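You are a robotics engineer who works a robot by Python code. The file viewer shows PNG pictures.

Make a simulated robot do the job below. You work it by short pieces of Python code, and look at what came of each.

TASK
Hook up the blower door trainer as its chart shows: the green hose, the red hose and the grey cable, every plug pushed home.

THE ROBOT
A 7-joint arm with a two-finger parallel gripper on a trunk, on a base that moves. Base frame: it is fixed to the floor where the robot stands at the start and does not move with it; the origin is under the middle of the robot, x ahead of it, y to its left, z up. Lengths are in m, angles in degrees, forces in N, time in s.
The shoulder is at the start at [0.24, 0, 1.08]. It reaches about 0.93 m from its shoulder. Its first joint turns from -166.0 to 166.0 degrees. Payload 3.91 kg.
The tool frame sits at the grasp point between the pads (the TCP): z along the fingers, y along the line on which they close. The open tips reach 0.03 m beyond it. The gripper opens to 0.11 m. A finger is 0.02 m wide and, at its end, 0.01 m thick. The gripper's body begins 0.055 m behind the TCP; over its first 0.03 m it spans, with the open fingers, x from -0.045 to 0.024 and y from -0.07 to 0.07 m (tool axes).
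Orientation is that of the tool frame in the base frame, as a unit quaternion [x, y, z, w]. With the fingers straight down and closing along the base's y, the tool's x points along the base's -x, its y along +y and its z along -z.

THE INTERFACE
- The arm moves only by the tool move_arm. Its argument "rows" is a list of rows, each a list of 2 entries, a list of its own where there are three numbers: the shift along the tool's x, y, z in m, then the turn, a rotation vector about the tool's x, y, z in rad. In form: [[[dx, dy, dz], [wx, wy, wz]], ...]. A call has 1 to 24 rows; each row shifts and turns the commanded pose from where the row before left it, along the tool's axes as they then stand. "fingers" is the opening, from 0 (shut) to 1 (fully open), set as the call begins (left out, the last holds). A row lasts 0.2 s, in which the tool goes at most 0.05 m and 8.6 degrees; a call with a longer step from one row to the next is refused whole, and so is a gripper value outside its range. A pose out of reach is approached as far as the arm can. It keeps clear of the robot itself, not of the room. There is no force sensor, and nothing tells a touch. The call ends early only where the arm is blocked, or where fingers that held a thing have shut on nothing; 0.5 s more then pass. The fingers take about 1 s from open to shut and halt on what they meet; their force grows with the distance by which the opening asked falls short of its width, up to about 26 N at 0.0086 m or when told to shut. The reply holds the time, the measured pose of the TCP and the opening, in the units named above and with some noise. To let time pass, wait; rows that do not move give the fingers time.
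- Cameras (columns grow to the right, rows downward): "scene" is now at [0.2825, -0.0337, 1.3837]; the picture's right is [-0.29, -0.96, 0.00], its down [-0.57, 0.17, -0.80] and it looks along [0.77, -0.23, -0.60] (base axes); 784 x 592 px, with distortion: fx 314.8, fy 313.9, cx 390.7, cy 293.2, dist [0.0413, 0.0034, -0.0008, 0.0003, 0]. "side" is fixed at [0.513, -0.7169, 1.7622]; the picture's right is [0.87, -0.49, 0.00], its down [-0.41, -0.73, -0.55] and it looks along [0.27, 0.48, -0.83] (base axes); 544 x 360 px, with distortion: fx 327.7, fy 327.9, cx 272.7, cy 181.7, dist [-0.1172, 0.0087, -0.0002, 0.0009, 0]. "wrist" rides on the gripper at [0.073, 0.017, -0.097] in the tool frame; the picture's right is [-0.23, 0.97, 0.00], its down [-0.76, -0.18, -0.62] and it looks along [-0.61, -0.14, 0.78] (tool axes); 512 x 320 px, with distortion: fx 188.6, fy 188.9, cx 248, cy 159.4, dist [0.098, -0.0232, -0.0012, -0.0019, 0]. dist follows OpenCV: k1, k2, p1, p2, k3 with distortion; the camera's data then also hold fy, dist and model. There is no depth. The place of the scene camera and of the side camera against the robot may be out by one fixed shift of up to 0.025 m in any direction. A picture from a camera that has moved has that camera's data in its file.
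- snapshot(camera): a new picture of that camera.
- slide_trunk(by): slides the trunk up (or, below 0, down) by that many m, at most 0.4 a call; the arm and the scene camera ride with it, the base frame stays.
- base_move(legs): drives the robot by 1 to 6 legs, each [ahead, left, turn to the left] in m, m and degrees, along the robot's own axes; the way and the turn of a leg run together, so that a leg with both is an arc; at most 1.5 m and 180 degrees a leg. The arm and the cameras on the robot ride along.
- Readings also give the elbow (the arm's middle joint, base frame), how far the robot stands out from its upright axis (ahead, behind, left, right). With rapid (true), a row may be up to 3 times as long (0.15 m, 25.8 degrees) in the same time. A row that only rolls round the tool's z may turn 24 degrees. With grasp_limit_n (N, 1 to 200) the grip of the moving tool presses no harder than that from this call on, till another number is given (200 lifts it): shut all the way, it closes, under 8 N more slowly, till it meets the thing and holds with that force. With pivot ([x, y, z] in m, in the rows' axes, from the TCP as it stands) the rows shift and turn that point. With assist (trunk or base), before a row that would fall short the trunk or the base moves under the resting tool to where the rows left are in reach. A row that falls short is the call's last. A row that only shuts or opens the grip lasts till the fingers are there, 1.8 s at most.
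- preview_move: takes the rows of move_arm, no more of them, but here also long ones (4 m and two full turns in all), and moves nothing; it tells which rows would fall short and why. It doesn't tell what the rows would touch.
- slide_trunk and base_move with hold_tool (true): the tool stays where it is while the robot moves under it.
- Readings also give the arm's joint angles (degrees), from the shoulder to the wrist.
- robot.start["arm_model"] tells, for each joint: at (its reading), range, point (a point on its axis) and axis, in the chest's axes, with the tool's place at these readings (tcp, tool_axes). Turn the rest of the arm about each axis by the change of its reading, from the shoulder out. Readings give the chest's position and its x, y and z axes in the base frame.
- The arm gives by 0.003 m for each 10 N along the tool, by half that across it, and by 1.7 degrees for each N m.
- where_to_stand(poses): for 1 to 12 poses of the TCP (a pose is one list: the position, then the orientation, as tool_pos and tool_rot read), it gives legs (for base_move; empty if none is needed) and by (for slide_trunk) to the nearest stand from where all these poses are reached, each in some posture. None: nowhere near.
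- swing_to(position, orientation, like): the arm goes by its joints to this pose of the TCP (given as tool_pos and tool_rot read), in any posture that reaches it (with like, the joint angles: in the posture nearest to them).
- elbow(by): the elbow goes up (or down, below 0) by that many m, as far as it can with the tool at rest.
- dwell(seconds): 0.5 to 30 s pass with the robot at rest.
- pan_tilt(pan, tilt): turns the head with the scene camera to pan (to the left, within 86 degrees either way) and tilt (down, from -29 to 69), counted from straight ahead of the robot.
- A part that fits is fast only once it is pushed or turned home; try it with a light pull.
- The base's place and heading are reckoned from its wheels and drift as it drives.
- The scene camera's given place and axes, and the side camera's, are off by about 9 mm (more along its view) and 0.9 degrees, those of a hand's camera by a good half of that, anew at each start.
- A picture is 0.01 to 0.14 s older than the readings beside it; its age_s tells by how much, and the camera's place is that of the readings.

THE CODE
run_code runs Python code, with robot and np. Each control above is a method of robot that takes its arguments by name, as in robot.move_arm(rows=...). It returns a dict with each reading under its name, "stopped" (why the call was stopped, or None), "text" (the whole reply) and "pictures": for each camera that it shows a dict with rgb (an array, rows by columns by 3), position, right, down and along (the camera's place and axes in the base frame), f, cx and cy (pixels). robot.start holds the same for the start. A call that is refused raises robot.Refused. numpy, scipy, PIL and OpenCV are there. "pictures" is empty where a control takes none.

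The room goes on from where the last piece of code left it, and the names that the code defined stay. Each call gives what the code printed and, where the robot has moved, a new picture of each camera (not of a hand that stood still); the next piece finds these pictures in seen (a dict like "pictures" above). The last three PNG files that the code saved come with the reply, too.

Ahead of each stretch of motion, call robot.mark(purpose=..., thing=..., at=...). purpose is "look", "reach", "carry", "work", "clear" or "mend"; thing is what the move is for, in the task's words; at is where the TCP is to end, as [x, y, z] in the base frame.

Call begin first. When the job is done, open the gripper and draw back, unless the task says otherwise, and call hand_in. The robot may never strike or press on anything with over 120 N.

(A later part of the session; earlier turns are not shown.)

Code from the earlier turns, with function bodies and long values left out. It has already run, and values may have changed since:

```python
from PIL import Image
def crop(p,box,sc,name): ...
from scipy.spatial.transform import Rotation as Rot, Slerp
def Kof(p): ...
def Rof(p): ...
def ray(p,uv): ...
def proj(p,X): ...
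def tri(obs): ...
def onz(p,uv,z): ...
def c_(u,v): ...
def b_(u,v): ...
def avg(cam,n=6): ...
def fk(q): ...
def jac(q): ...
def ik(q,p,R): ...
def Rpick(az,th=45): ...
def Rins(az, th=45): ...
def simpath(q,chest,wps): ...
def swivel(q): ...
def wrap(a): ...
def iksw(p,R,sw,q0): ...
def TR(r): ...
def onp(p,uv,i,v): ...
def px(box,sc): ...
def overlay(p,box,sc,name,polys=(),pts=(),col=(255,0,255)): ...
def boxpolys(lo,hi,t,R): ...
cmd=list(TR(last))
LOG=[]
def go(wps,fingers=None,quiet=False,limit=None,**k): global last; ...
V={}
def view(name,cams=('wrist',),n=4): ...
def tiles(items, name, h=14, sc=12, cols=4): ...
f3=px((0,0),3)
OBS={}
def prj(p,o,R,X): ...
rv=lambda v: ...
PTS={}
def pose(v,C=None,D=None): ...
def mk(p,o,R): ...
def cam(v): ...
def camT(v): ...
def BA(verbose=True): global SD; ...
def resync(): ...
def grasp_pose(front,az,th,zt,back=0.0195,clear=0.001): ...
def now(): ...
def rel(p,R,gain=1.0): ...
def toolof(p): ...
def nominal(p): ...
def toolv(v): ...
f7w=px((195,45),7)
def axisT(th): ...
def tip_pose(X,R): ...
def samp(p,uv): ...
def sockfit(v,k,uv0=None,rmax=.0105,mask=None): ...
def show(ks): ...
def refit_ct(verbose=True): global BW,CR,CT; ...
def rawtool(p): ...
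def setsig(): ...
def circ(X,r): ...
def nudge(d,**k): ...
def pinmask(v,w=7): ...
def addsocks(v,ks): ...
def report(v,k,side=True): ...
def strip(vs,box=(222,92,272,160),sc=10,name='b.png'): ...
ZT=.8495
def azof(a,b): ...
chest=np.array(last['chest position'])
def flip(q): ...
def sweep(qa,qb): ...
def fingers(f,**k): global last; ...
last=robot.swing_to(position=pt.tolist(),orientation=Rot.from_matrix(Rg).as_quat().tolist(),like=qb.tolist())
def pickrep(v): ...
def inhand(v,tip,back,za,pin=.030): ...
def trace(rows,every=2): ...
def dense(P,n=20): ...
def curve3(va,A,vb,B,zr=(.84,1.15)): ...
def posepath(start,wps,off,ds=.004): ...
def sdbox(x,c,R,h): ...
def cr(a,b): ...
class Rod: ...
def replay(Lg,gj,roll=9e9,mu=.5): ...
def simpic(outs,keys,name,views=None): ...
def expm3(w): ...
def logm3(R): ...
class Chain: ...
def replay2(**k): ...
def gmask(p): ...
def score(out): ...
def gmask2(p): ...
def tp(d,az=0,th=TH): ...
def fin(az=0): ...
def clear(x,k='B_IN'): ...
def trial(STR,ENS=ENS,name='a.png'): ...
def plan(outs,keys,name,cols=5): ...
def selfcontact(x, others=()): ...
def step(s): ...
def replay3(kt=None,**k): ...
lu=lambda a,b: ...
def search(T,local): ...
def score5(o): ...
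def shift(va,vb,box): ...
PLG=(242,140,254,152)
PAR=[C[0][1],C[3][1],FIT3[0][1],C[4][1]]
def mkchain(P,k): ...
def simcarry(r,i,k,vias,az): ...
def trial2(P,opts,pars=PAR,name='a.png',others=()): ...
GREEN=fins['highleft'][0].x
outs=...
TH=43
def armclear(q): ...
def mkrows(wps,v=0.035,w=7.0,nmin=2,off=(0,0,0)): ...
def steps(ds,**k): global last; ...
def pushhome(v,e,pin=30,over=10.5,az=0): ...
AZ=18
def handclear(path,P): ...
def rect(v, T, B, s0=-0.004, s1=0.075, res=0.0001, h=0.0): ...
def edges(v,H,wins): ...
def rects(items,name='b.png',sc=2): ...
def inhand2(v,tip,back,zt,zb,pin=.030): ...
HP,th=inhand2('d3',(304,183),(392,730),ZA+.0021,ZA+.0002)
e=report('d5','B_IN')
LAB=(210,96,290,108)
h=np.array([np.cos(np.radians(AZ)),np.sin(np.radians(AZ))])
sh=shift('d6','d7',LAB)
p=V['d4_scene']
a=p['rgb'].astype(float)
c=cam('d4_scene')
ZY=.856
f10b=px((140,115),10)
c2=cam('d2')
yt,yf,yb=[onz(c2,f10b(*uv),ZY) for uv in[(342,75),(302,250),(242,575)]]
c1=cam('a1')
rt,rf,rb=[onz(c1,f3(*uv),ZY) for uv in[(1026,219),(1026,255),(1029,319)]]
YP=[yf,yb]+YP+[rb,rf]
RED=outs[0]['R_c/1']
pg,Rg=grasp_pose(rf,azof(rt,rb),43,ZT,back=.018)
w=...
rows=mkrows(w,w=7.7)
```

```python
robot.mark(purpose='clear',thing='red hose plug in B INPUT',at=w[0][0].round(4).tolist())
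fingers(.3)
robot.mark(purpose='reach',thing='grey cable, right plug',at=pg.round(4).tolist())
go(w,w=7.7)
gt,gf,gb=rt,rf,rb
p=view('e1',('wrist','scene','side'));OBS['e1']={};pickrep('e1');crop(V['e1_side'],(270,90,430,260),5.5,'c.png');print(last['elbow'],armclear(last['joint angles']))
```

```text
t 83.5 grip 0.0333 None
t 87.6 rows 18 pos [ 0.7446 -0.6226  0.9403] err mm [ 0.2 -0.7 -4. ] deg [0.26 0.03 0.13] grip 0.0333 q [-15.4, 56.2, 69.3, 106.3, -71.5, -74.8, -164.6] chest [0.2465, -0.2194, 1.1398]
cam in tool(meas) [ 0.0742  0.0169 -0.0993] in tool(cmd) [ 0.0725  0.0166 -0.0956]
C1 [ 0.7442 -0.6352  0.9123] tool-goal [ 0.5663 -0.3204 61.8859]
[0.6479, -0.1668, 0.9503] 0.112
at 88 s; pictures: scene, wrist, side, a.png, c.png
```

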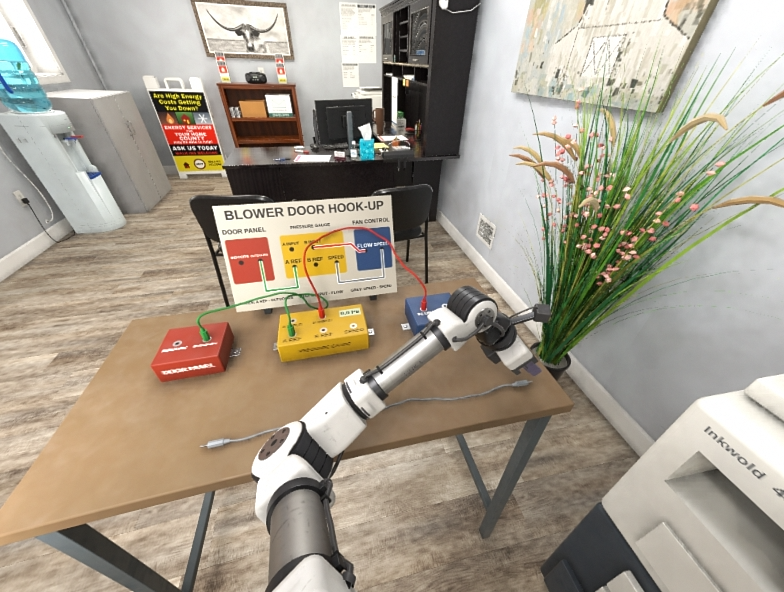

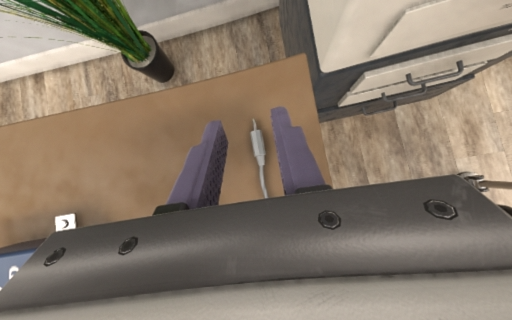

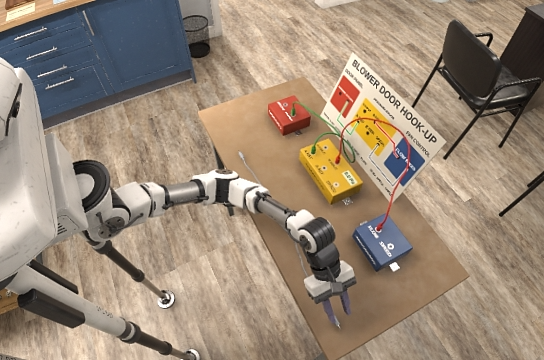

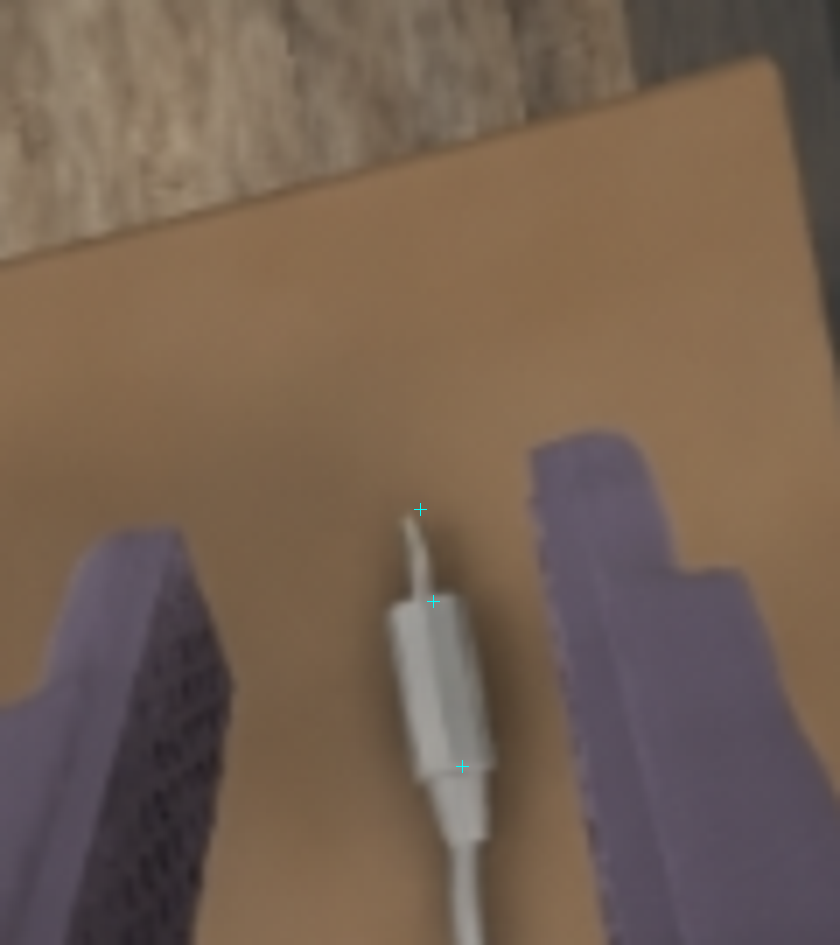

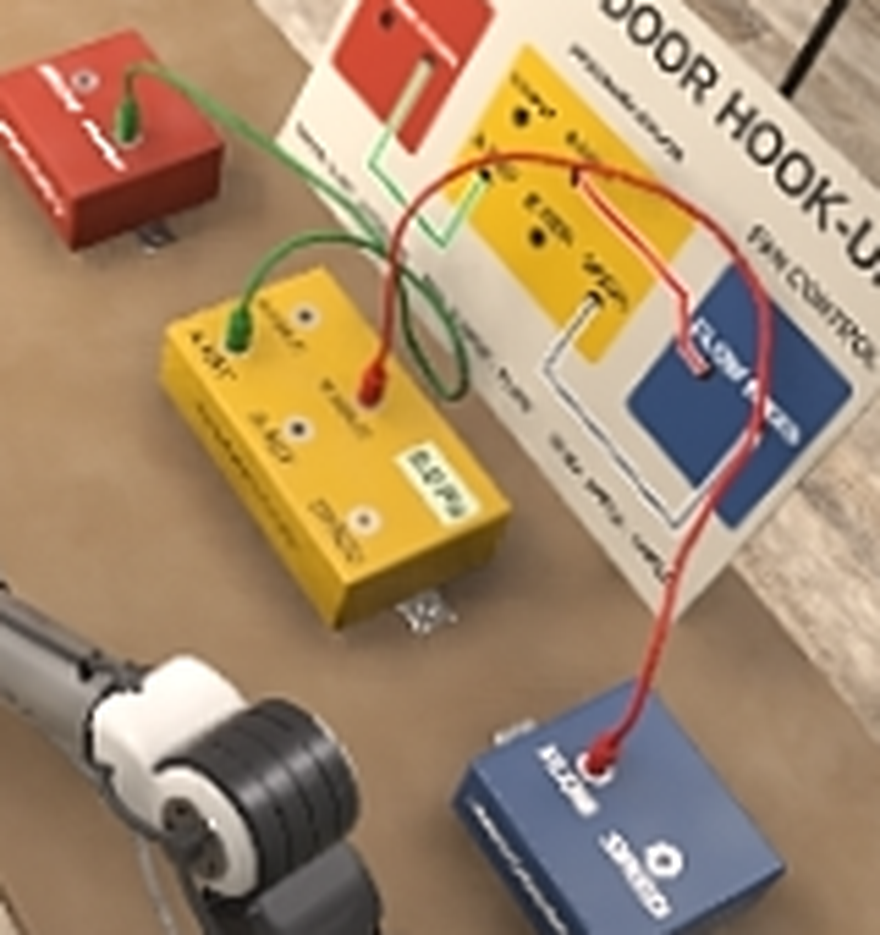

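```python
ZY=.8555
c=cam('e1');gt,gf,gb=[onz(c,f7w(*uv),ZY) for uv in[(409,514),(426,608),(455,773)]];az=azof(gt,gb);print(gt,gf,gb,az)
pg,Rg=grasp_pose(gt,az,TH,ZT,back=.0325)
cl=[armclear(iksw(pg-chest,Rg,sw,[-10,80,90,100,90,50,0])[0]) for sw in(120,130,140,150)];print(swivel(last['joint angles']),cl)
if min(cl[:3])>.08:
    go([(pg+[0,0,.0045],Rg)],v=.018)
    p=view('e2',('wrist','scene'));OBS['e2']={};pickrep('e2');print(last['elbow'],armclear(last['joint angles']))
```

```text
[ 0.7429 -0.6669  0.8555] [ 0.7437 -0.6524  0.8555] [ 0.7451 -0.6272  0.8555] -93.16395148618003
128.6396194648571 [0.119, 0.101, 0.093, 0.089]
t 88.8 rows 4 pos [ 0.747  -0.6223  0.8798] err mm [ 1.6 -1.  -4. ] deg [ 0.28 -0.04 -0.22] grip 0.0333 q [-17.6, 50.9, 73.9, 104.0, -67.3, -70.9, -160.2] chest [0.2465, -0.2193, 1.1398]
cam in tool(meas) [ 0.0747  0.0172 -0.0983] in tool(cmd) [ 0.0731  0.0156 -0.0945]
C1 [ 0.7465 -0.6354  0.8516] tool-goal [ 1.755  -1.112   1.1876]
[0.6293, -0.1652, 0.9196] 0.1
at 89 s; pictures: scene, wrist, side, a.png
```

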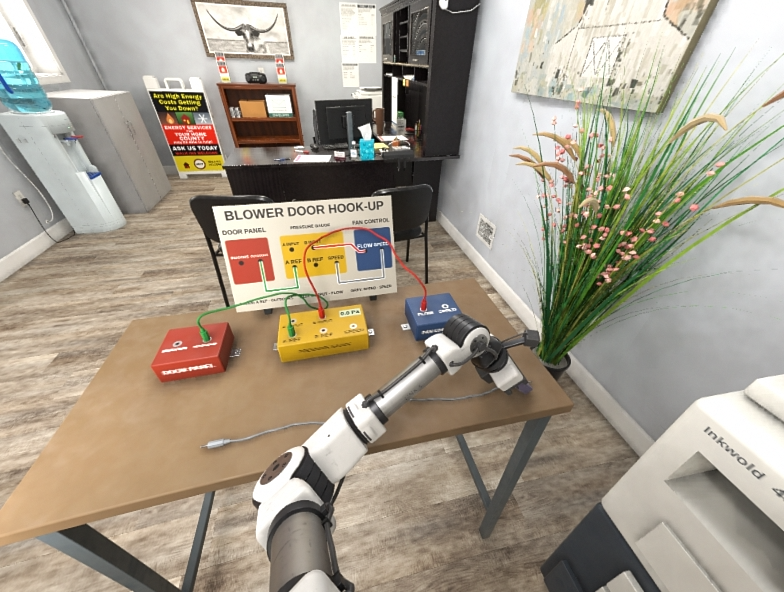

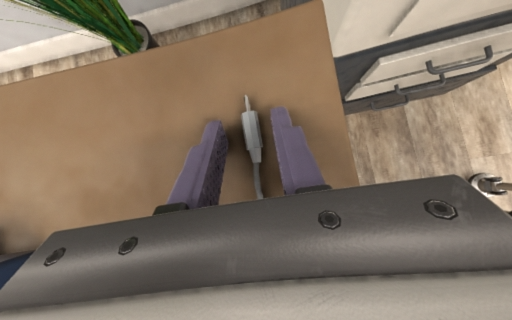

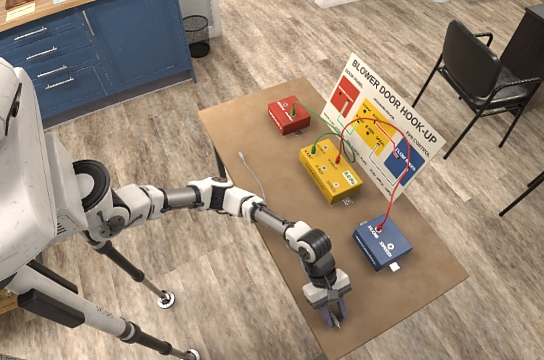

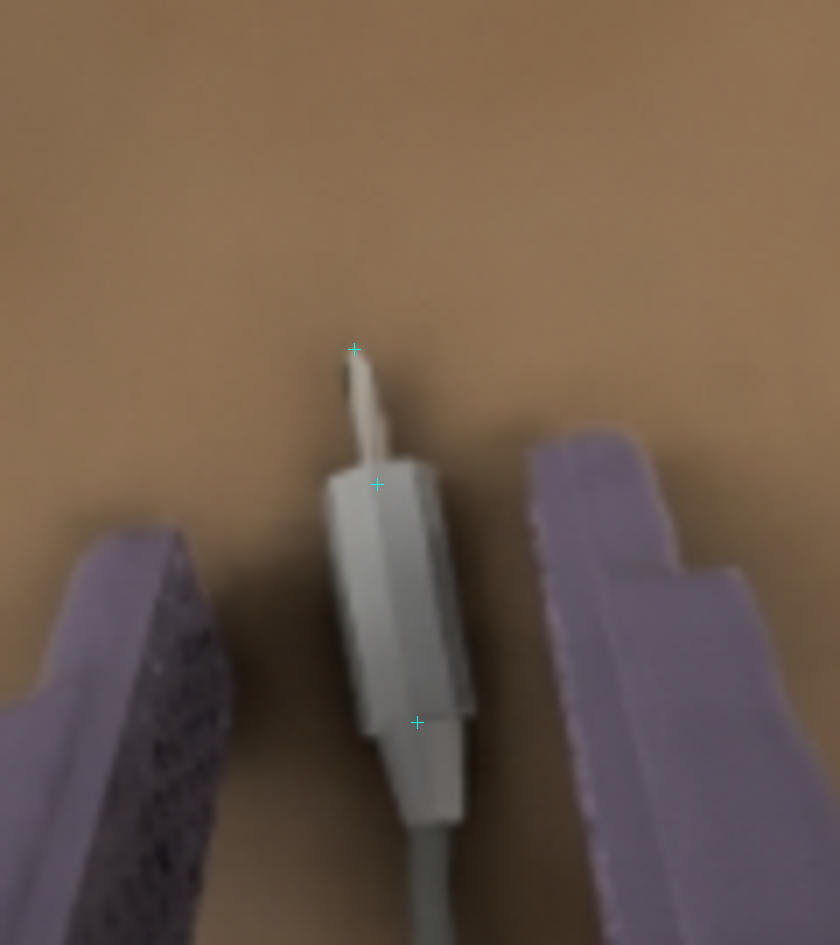

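```python
nudge([-1.7,.8,-1.5],fingers=0,nmin=1)
p=view('e3',('wrist',));OBS['e3']={};pickrep('e3')
H2=inhand('e2',(355,349),(417,725),ZY,.014)
```

```text
t 89.5 rows 1 pos [ 0.7451 -0.6208  0.8788] err mm [ 1.4 -0.3 -3.5] deg [ 0.28 -0.04 -0.22] grip 0.0101 q [-17.8, 50.7, 74.1, 104.4, -67.1, -70.9, -160.3] chest [0.2465, -0.2194, 1.1397]
cam in tool(meas) [ 0.0739  0.0176 -0.0985] in tool(cmd) [ 0.0722  0.0162 -0.0955]
C1 [ 0.7443 -0.6336  0.8504] tool-goal [-0.4144  0.6644 -0.0139]
tip [0.0159 0.0018 0.0486] back [-0.0134  0.0017  0.0215] len 0.039932220049593646 theta 42.64450526566134 C2 margin 0.002954181772326842
at 90 s; pictures: scene, wrist, side, a.png
```

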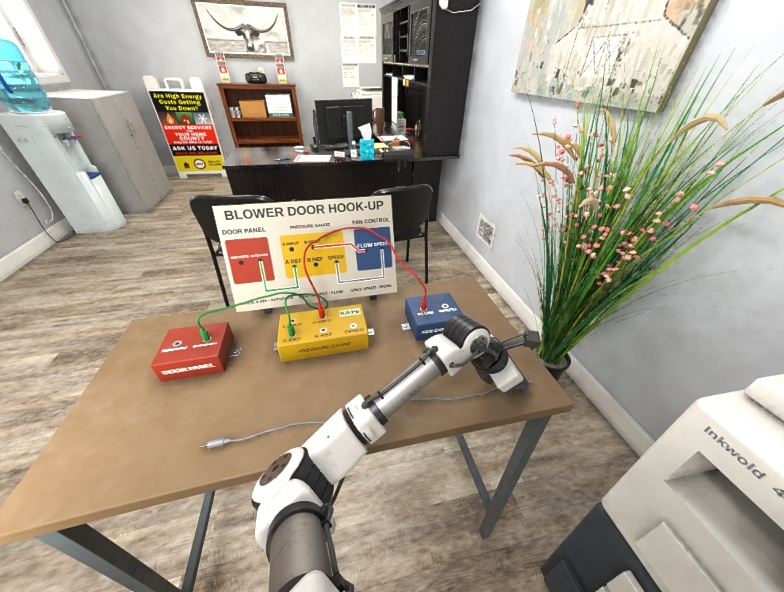

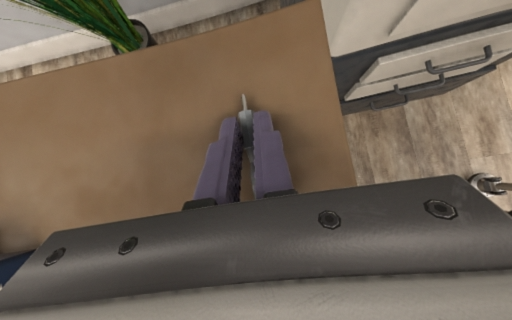

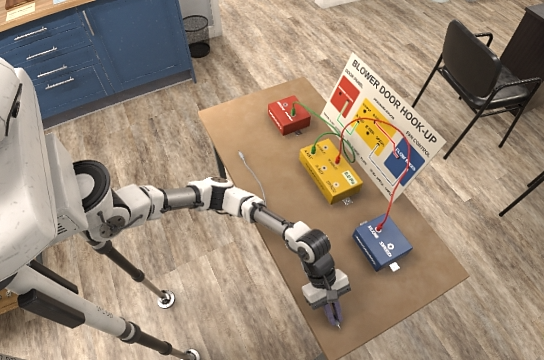

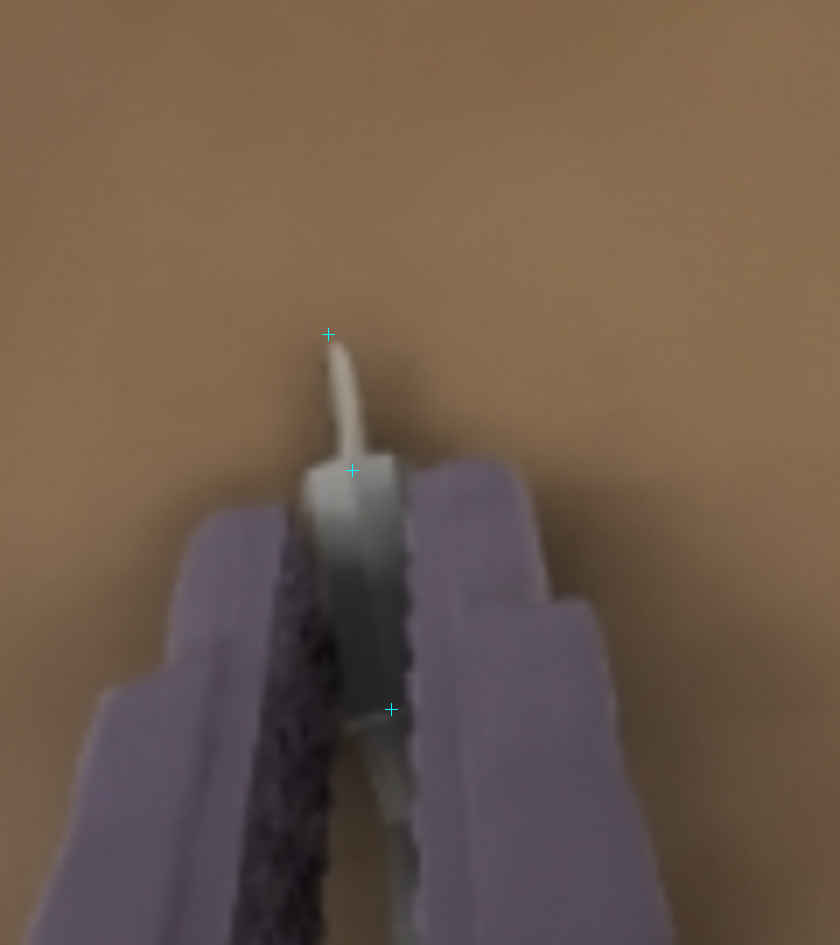

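```python
HP,th=inhand2('e3',(337,342),(388,718),ZY,ZY,.014);H3=HP
X=PTS['FSPEED'].copy();AZ=2
wps=[(cmd[0]+[0.01,0.003,.045],cmd[1]),tp([-.03,-.005,.04],AZ,th),tp([0,0.001,.0055],AZ,th)]
rows=mkrows(wps,off=HP['tip'],v=.03);trace(rows,4);pv=robot.preview_move(rows=rows)['text'];print(len(rows),pv)
R0P=np.array([[.987,-.498,z] for z in(.91,.93,.945)]+[[.992,-.495,.97],[1.0,-.49,1.0]])
print('clear of red',handclear(posepath(tuple(cmd),wps+[tp([0,0,-.014],AZ,th)],HP['tip'],.01),R0P))
if 'every row' in pv:
    robot.mark(purpose='carry',thing='grey cable plug to SPEED on the fan control',at=wps[-1][0].round(4).tolist())
    go(wps,off=HP['tip'],v=.03)
    p=view('e4',('wrist','side','scene'),n=8)
    pinmask.__defaults__=(4.5,)
    addsocks('e4',['FSPEED']);BA(False);e=report('e4','FSPEED');rects([('e2',H2),('e3',HP),('e4',HP)]);crop(p,(0,0,512,240),3,'c.png')
```

```text
tip [0.0172 0.0002 0.0482] back [-0.0118 -0.001   0.0214] len 0.03949124186885176 theta 42.68729566210031 C2 margin 0.00358913773733052
0 tip [ 0.745 -0.665  0.881] cam [ 0.73  -0.606  1.042] bodymin [ 0.681 -0.561  0.928]
4 tip [ 0.782 -0.648  0.922] cam [ 0.735 -0.623  1.086] bodymin [ 0.729 -0.543  0.98 ]
8 tip [ 0.83  -0.62   0.936] cam [ 0.736 -0.623  1.081] bodymin [ 0.787 -0.522  1.012]
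12 tip [ 0.888 -0.588  0.943] cam [ 0.751 -0.595  1.048] bodymin [ 0.807 -0.524  1.014]
16 tip [ 0.955 -0.562  0.945] cam [ 0.792 -0.55   1.002] bodymin [ 0.872 -0.495  1.01 ]
20 every row is in reach
clear of red 0.03958349742063666
t 93.9 rows 20 pos [ 0.9595 -0.5589  0.9538] err mm [-0.1 -1.3 -2.3] deg [ 0.21 -0.12  0.09] grip 0.0098 q [-4.8, 91.8, 98.9, 84.9, -44.3, -78.0, -90.5] chest [0.2466, -0.2194, 1.1393]
cam in tool(meas) [ 0.0734  0.0186 -0.0981] in tool(cmd) [ 0.0753  0.017  -0.0966]
FSPEED [ 0.9832 -0.5574  0.9055] tip - socket [-0.5251 -0.223   2.5434] front [-0.5406 -0.6947 16.5355] axis [ 0.0011  0.0337 -0.9994] tool-cmd [-0.7827 -1.211  -2.7753]
at 94 s; pictures: scene, wrist, side, a.png, b.png, c.png
```

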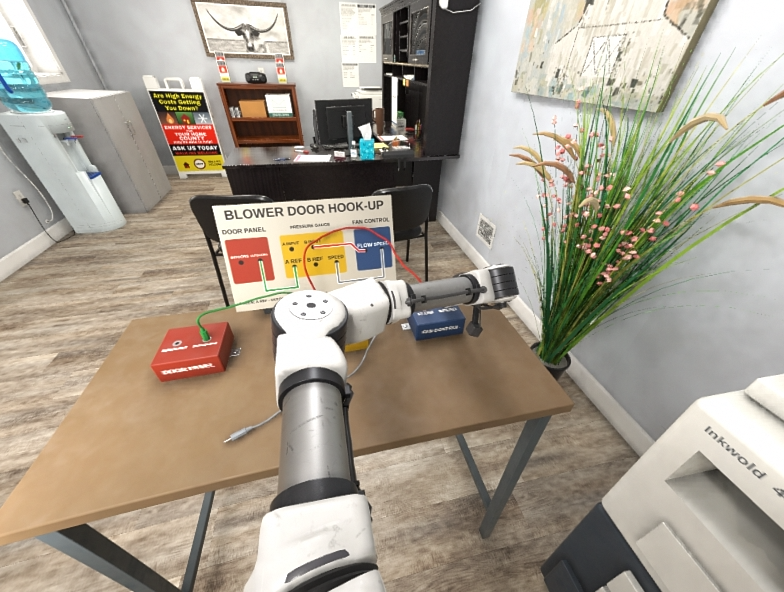

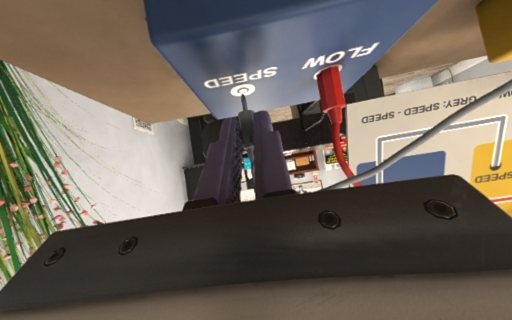

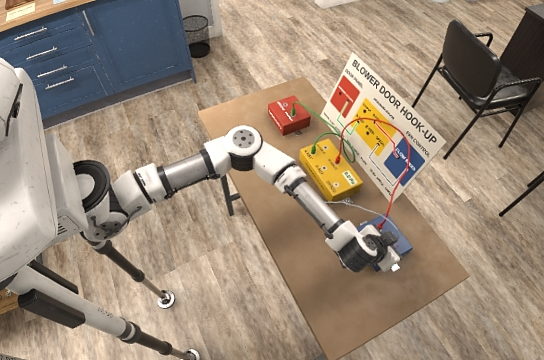

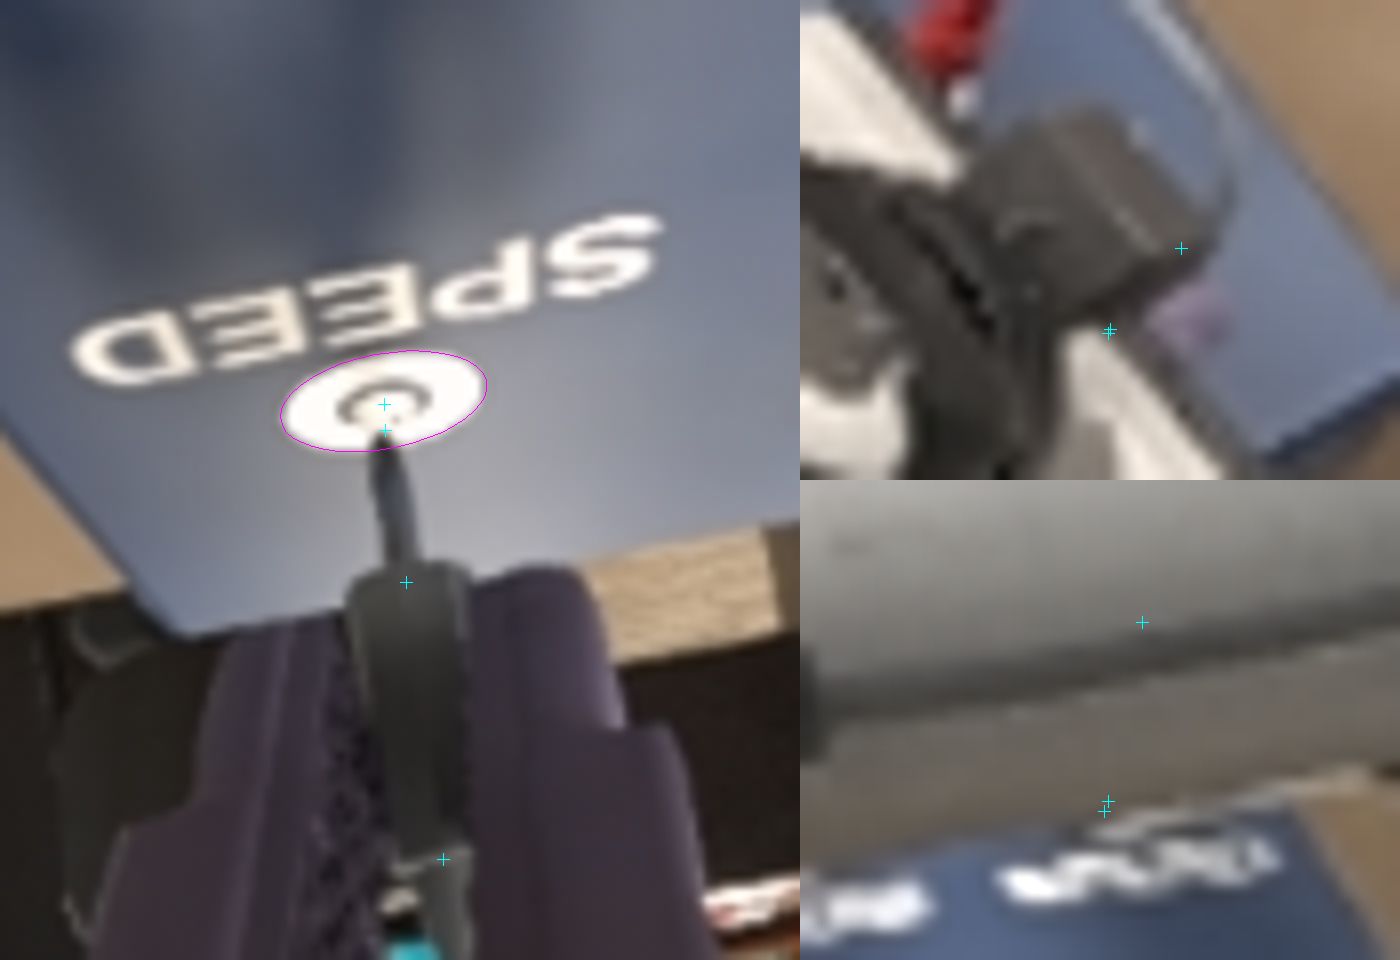

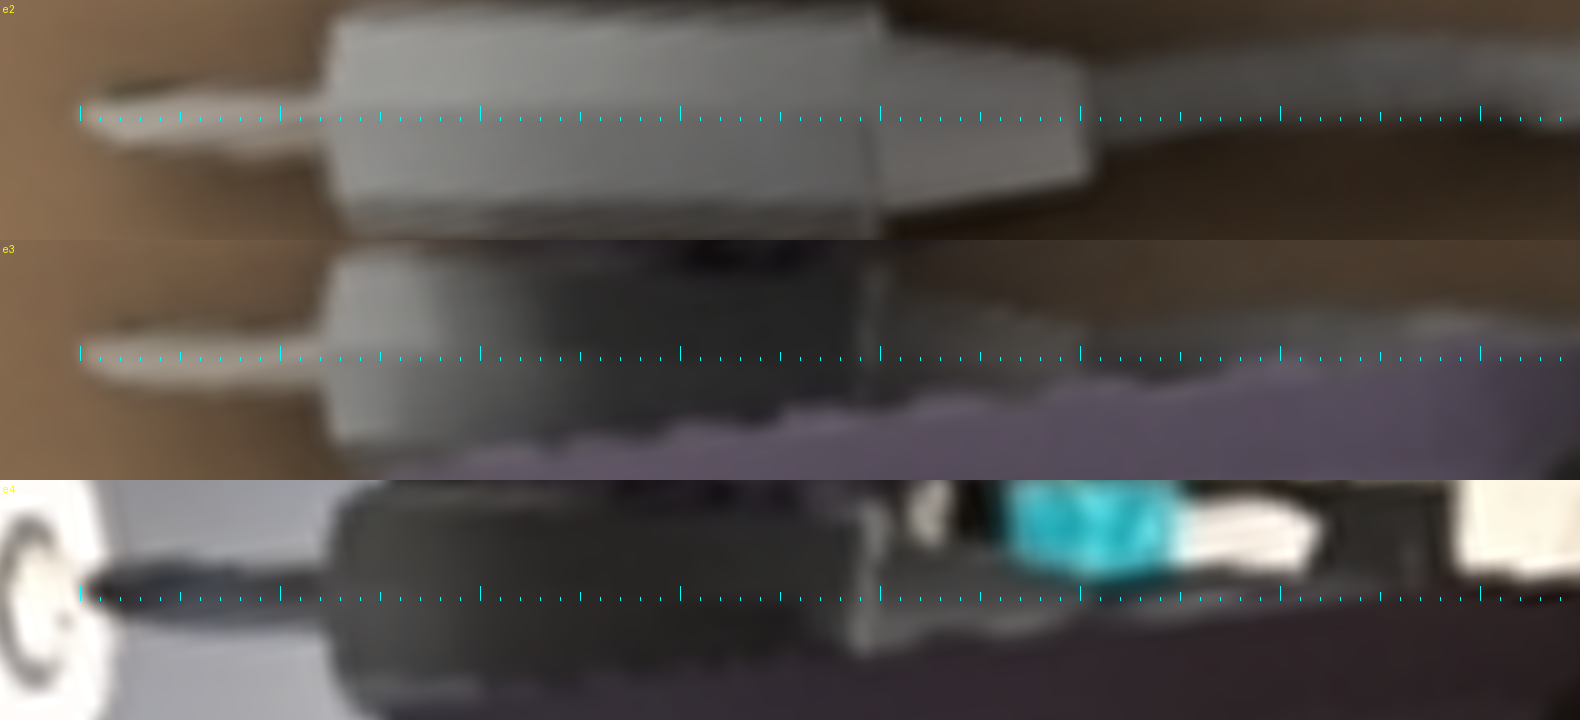

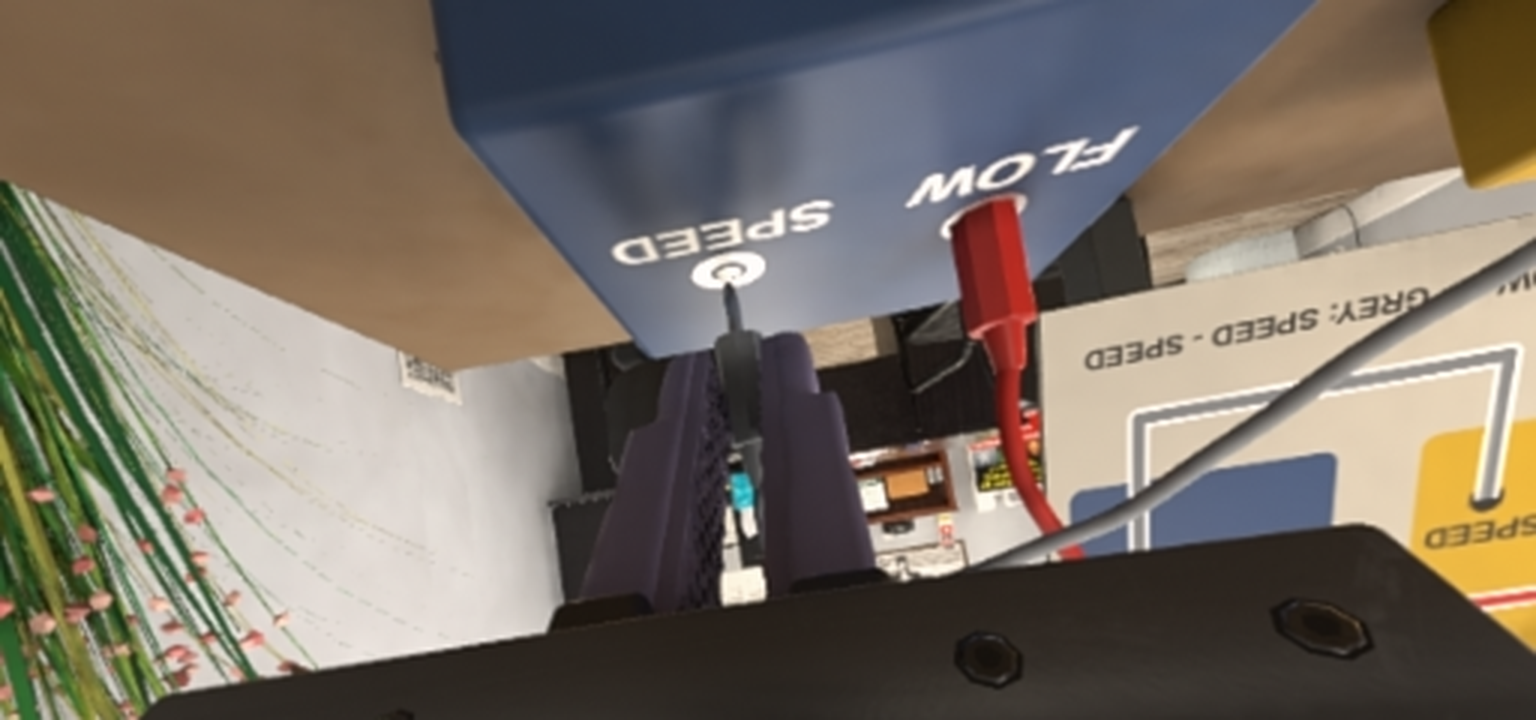

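```python
import inspect
print(cmd, HP, AZ, th)
e=report('e4','FSPEED')
```

```text
[array([ 0.9596, -0.5576,  0.9561]), array([[-0.6776, -0.0349,  0.7346],
       [-0.0237,  0.9994,  0.0257],
       [-0.7351,  0.    , -0.678 ]])] {'tip': array([0.0172, 0.0002, 0.0482]), 'f': array([ 0.0069, -0.0002,  0.0387]), 'b': array([-0.0118, -0.001 ,  0.0214])} 2 42.68729566210031
FSPEED [ 0.9832 -0.5574  0.9055] tip - socket [-0.5251 -0.223   2.5434] front [-0.5406 -0.6947 16.5355] axis [ 0.0011  0.0337 -0.9994] tool-cmd [-0.7827 -1.211  -2.7753]
at 94 s; pictures: a.png
```

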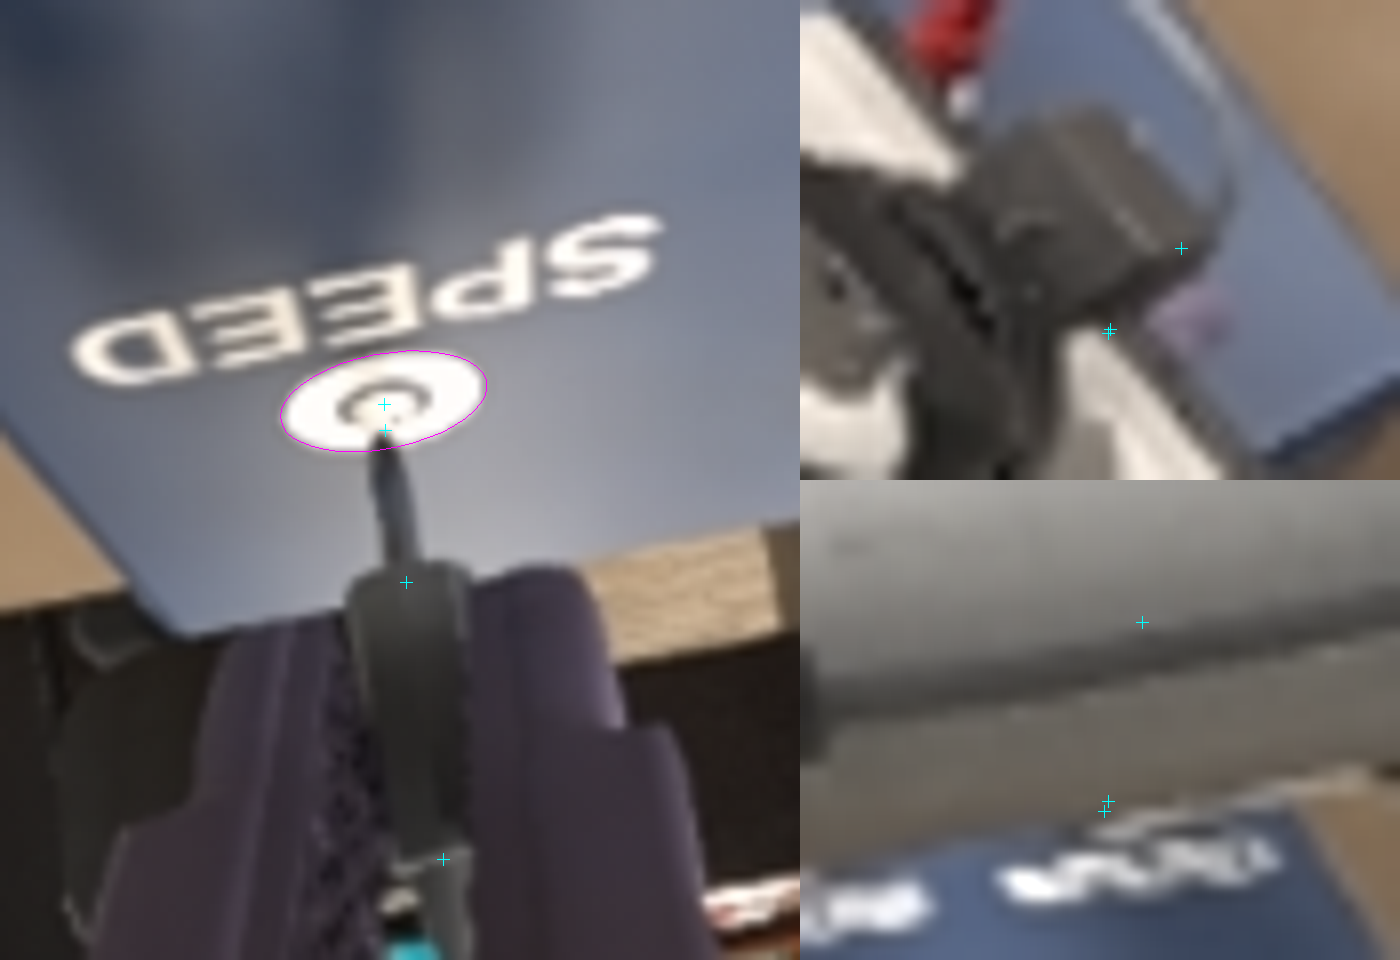

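```python
robot.mark(purpose='work',thing="grey cable's plug into the fan control's SPEED socket",at=(cmd[0]+[0,0,-.018]).tolist())
steps([[.4,.3,-1.2],[0,0,-2],[0,0,-2],[0,0,-2.5]])
view('e5');OBS['e5']={};e=report('e5','FSPEED')
LAB=(210,66,278,86);PLG=(236,106,256,126)
print(shift('e4','e5',PLG))
```

```text
t 94.9 pos [ 0.9606 -0.5582  0.9497] err mm [ 0.6 -0.9  1.3] deg [ 0.22 -0.48  0.09] grip 0.0098
cam in tool(meas) [ 0.0734  0.017  -0.0984] in tool(cmd) [ 0.0728  0.0158 -0.0983]
FSPEED [ 0.9832 -0.5574  0.9055] tip - socket [ 0.8742  0.142  -1.2432] front [ 0.7808 -0.3206 12.7488] axis [ 0.0067  0.033  -0.9994] tool-cmd [-0.0348 -1.1339  1.0051]
(array([0.04, 0.27]), 0.969)
at 95 s; pictures: scene, wrist, side, a.png
```

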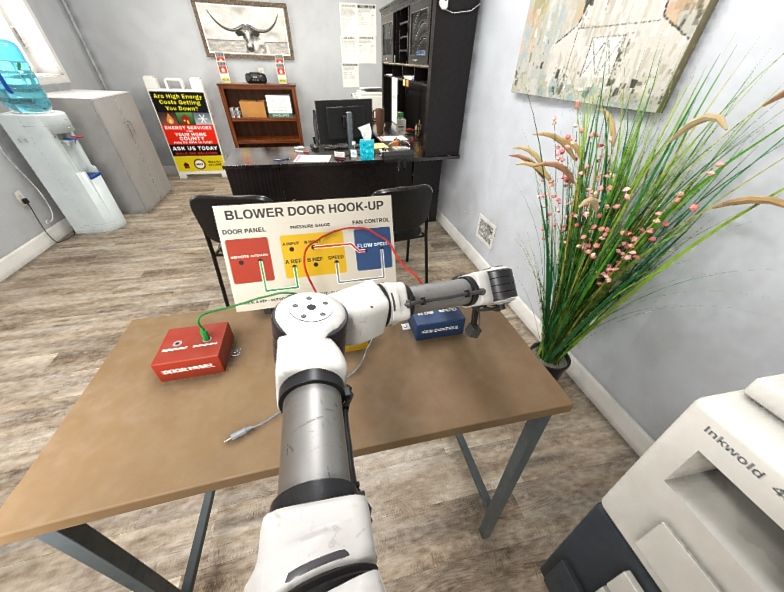

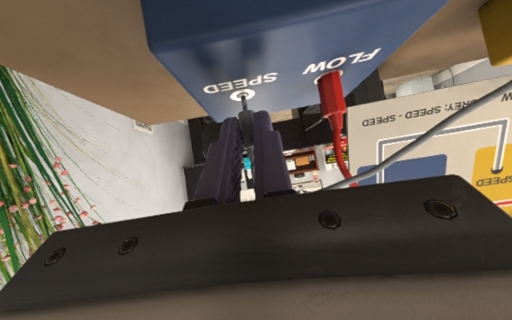

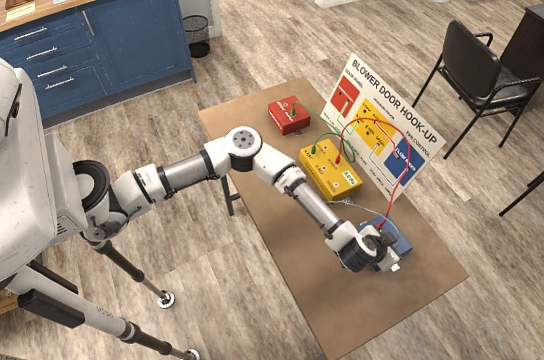

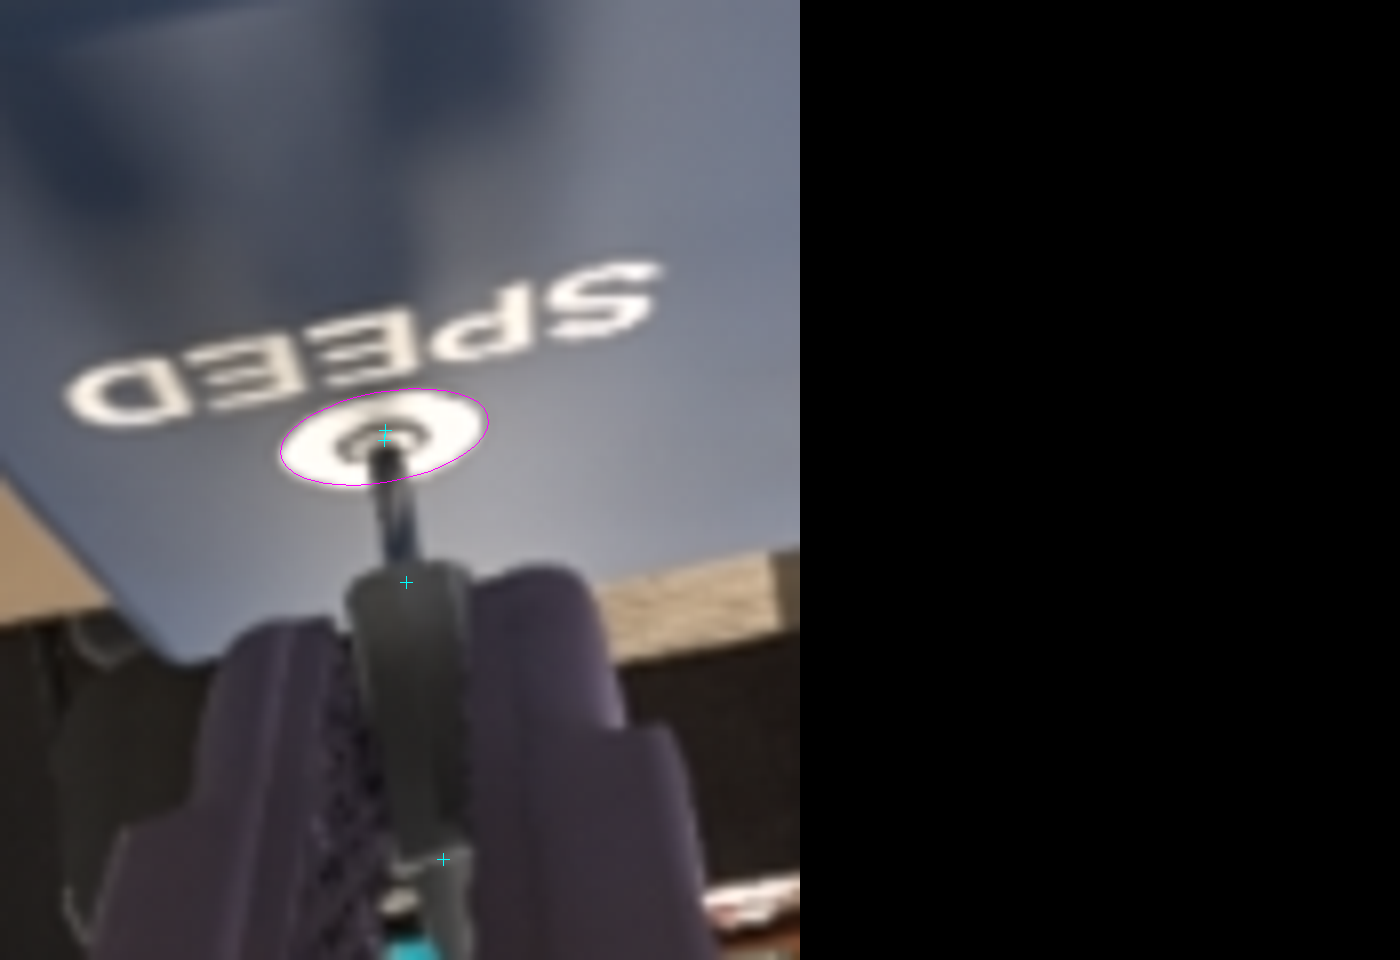

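```python
view('e5b',n=16);OBS['e5b']={}
print([k for k in V if k[0]=='e'])
for c,R,l in LOG[-6:]:
    t,Rm=TR(l);print(l['time'],c,((t-c)*1e3).round(1),np.degrees(Rot.from_matrix(Rm@R.T).as_rotvec()).round(2))
out=Image.new('RGB',(1500,1000))
for j,v in enumerate(['e3','e4','e5b']):
    if v not in V: continue
    u=proj(cam(v),PTS['FSPEED'])[0].round().astype(int)
    im=Image.fromarray(V[v]['rgb'].astype(np.uint8)).crop((u[0]-10,u[1]-8,u[0]+10,u[1]+12))
    out.paste(im.resize((500,500),Image.BICUBIC),(500*j,0));out.paste(im.resize((500,500),Image.NEAREST),(500*j,500))
out.save('a.png')
```

```text
cam in tool(meas) [ 0.0734  0.017  -0.0984] in tool(cmd) [ 0.0728  0.0158 -0.0983]
['e1', 'e1_scene', 'e1_side', 'e2', 'e2_scene', 'e3', 'e4', 'e4_side', 'e4_scene', 'e5', 'e5b']
72.0 [ 0.8451 -0.0085  0.8772] [-1.1 -1.4  1.4] [ 0.32 -0.14 -0.21]
78.4 [ 1.0027 -0.2453  0.9719] [-1.2 -1.1 -1.1] [0.17 0.08 0.02]
87.6 [ 0.7444 -0.6219  0.9443] [ 0.2 -0.7 -4. ] [0.26 0.03 0.13]
88.8 [ 0.7454 -0.6213  0.8838] [ 1.6 -1.  -4. ] [ 0.28 -0.04 -0.22]
89.5 [ 0.7437 -0.6205  0.8823] [ 1.4 -0.3 -3.5] [ 0.28 -0.04 -0.22]
93.9 [ 0.9596 -0.5576  0.9561] [-0.1 -1.3 -2.3] [ 0.21 -0.12  0.09]
at 95 s; pictures: a.png
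```

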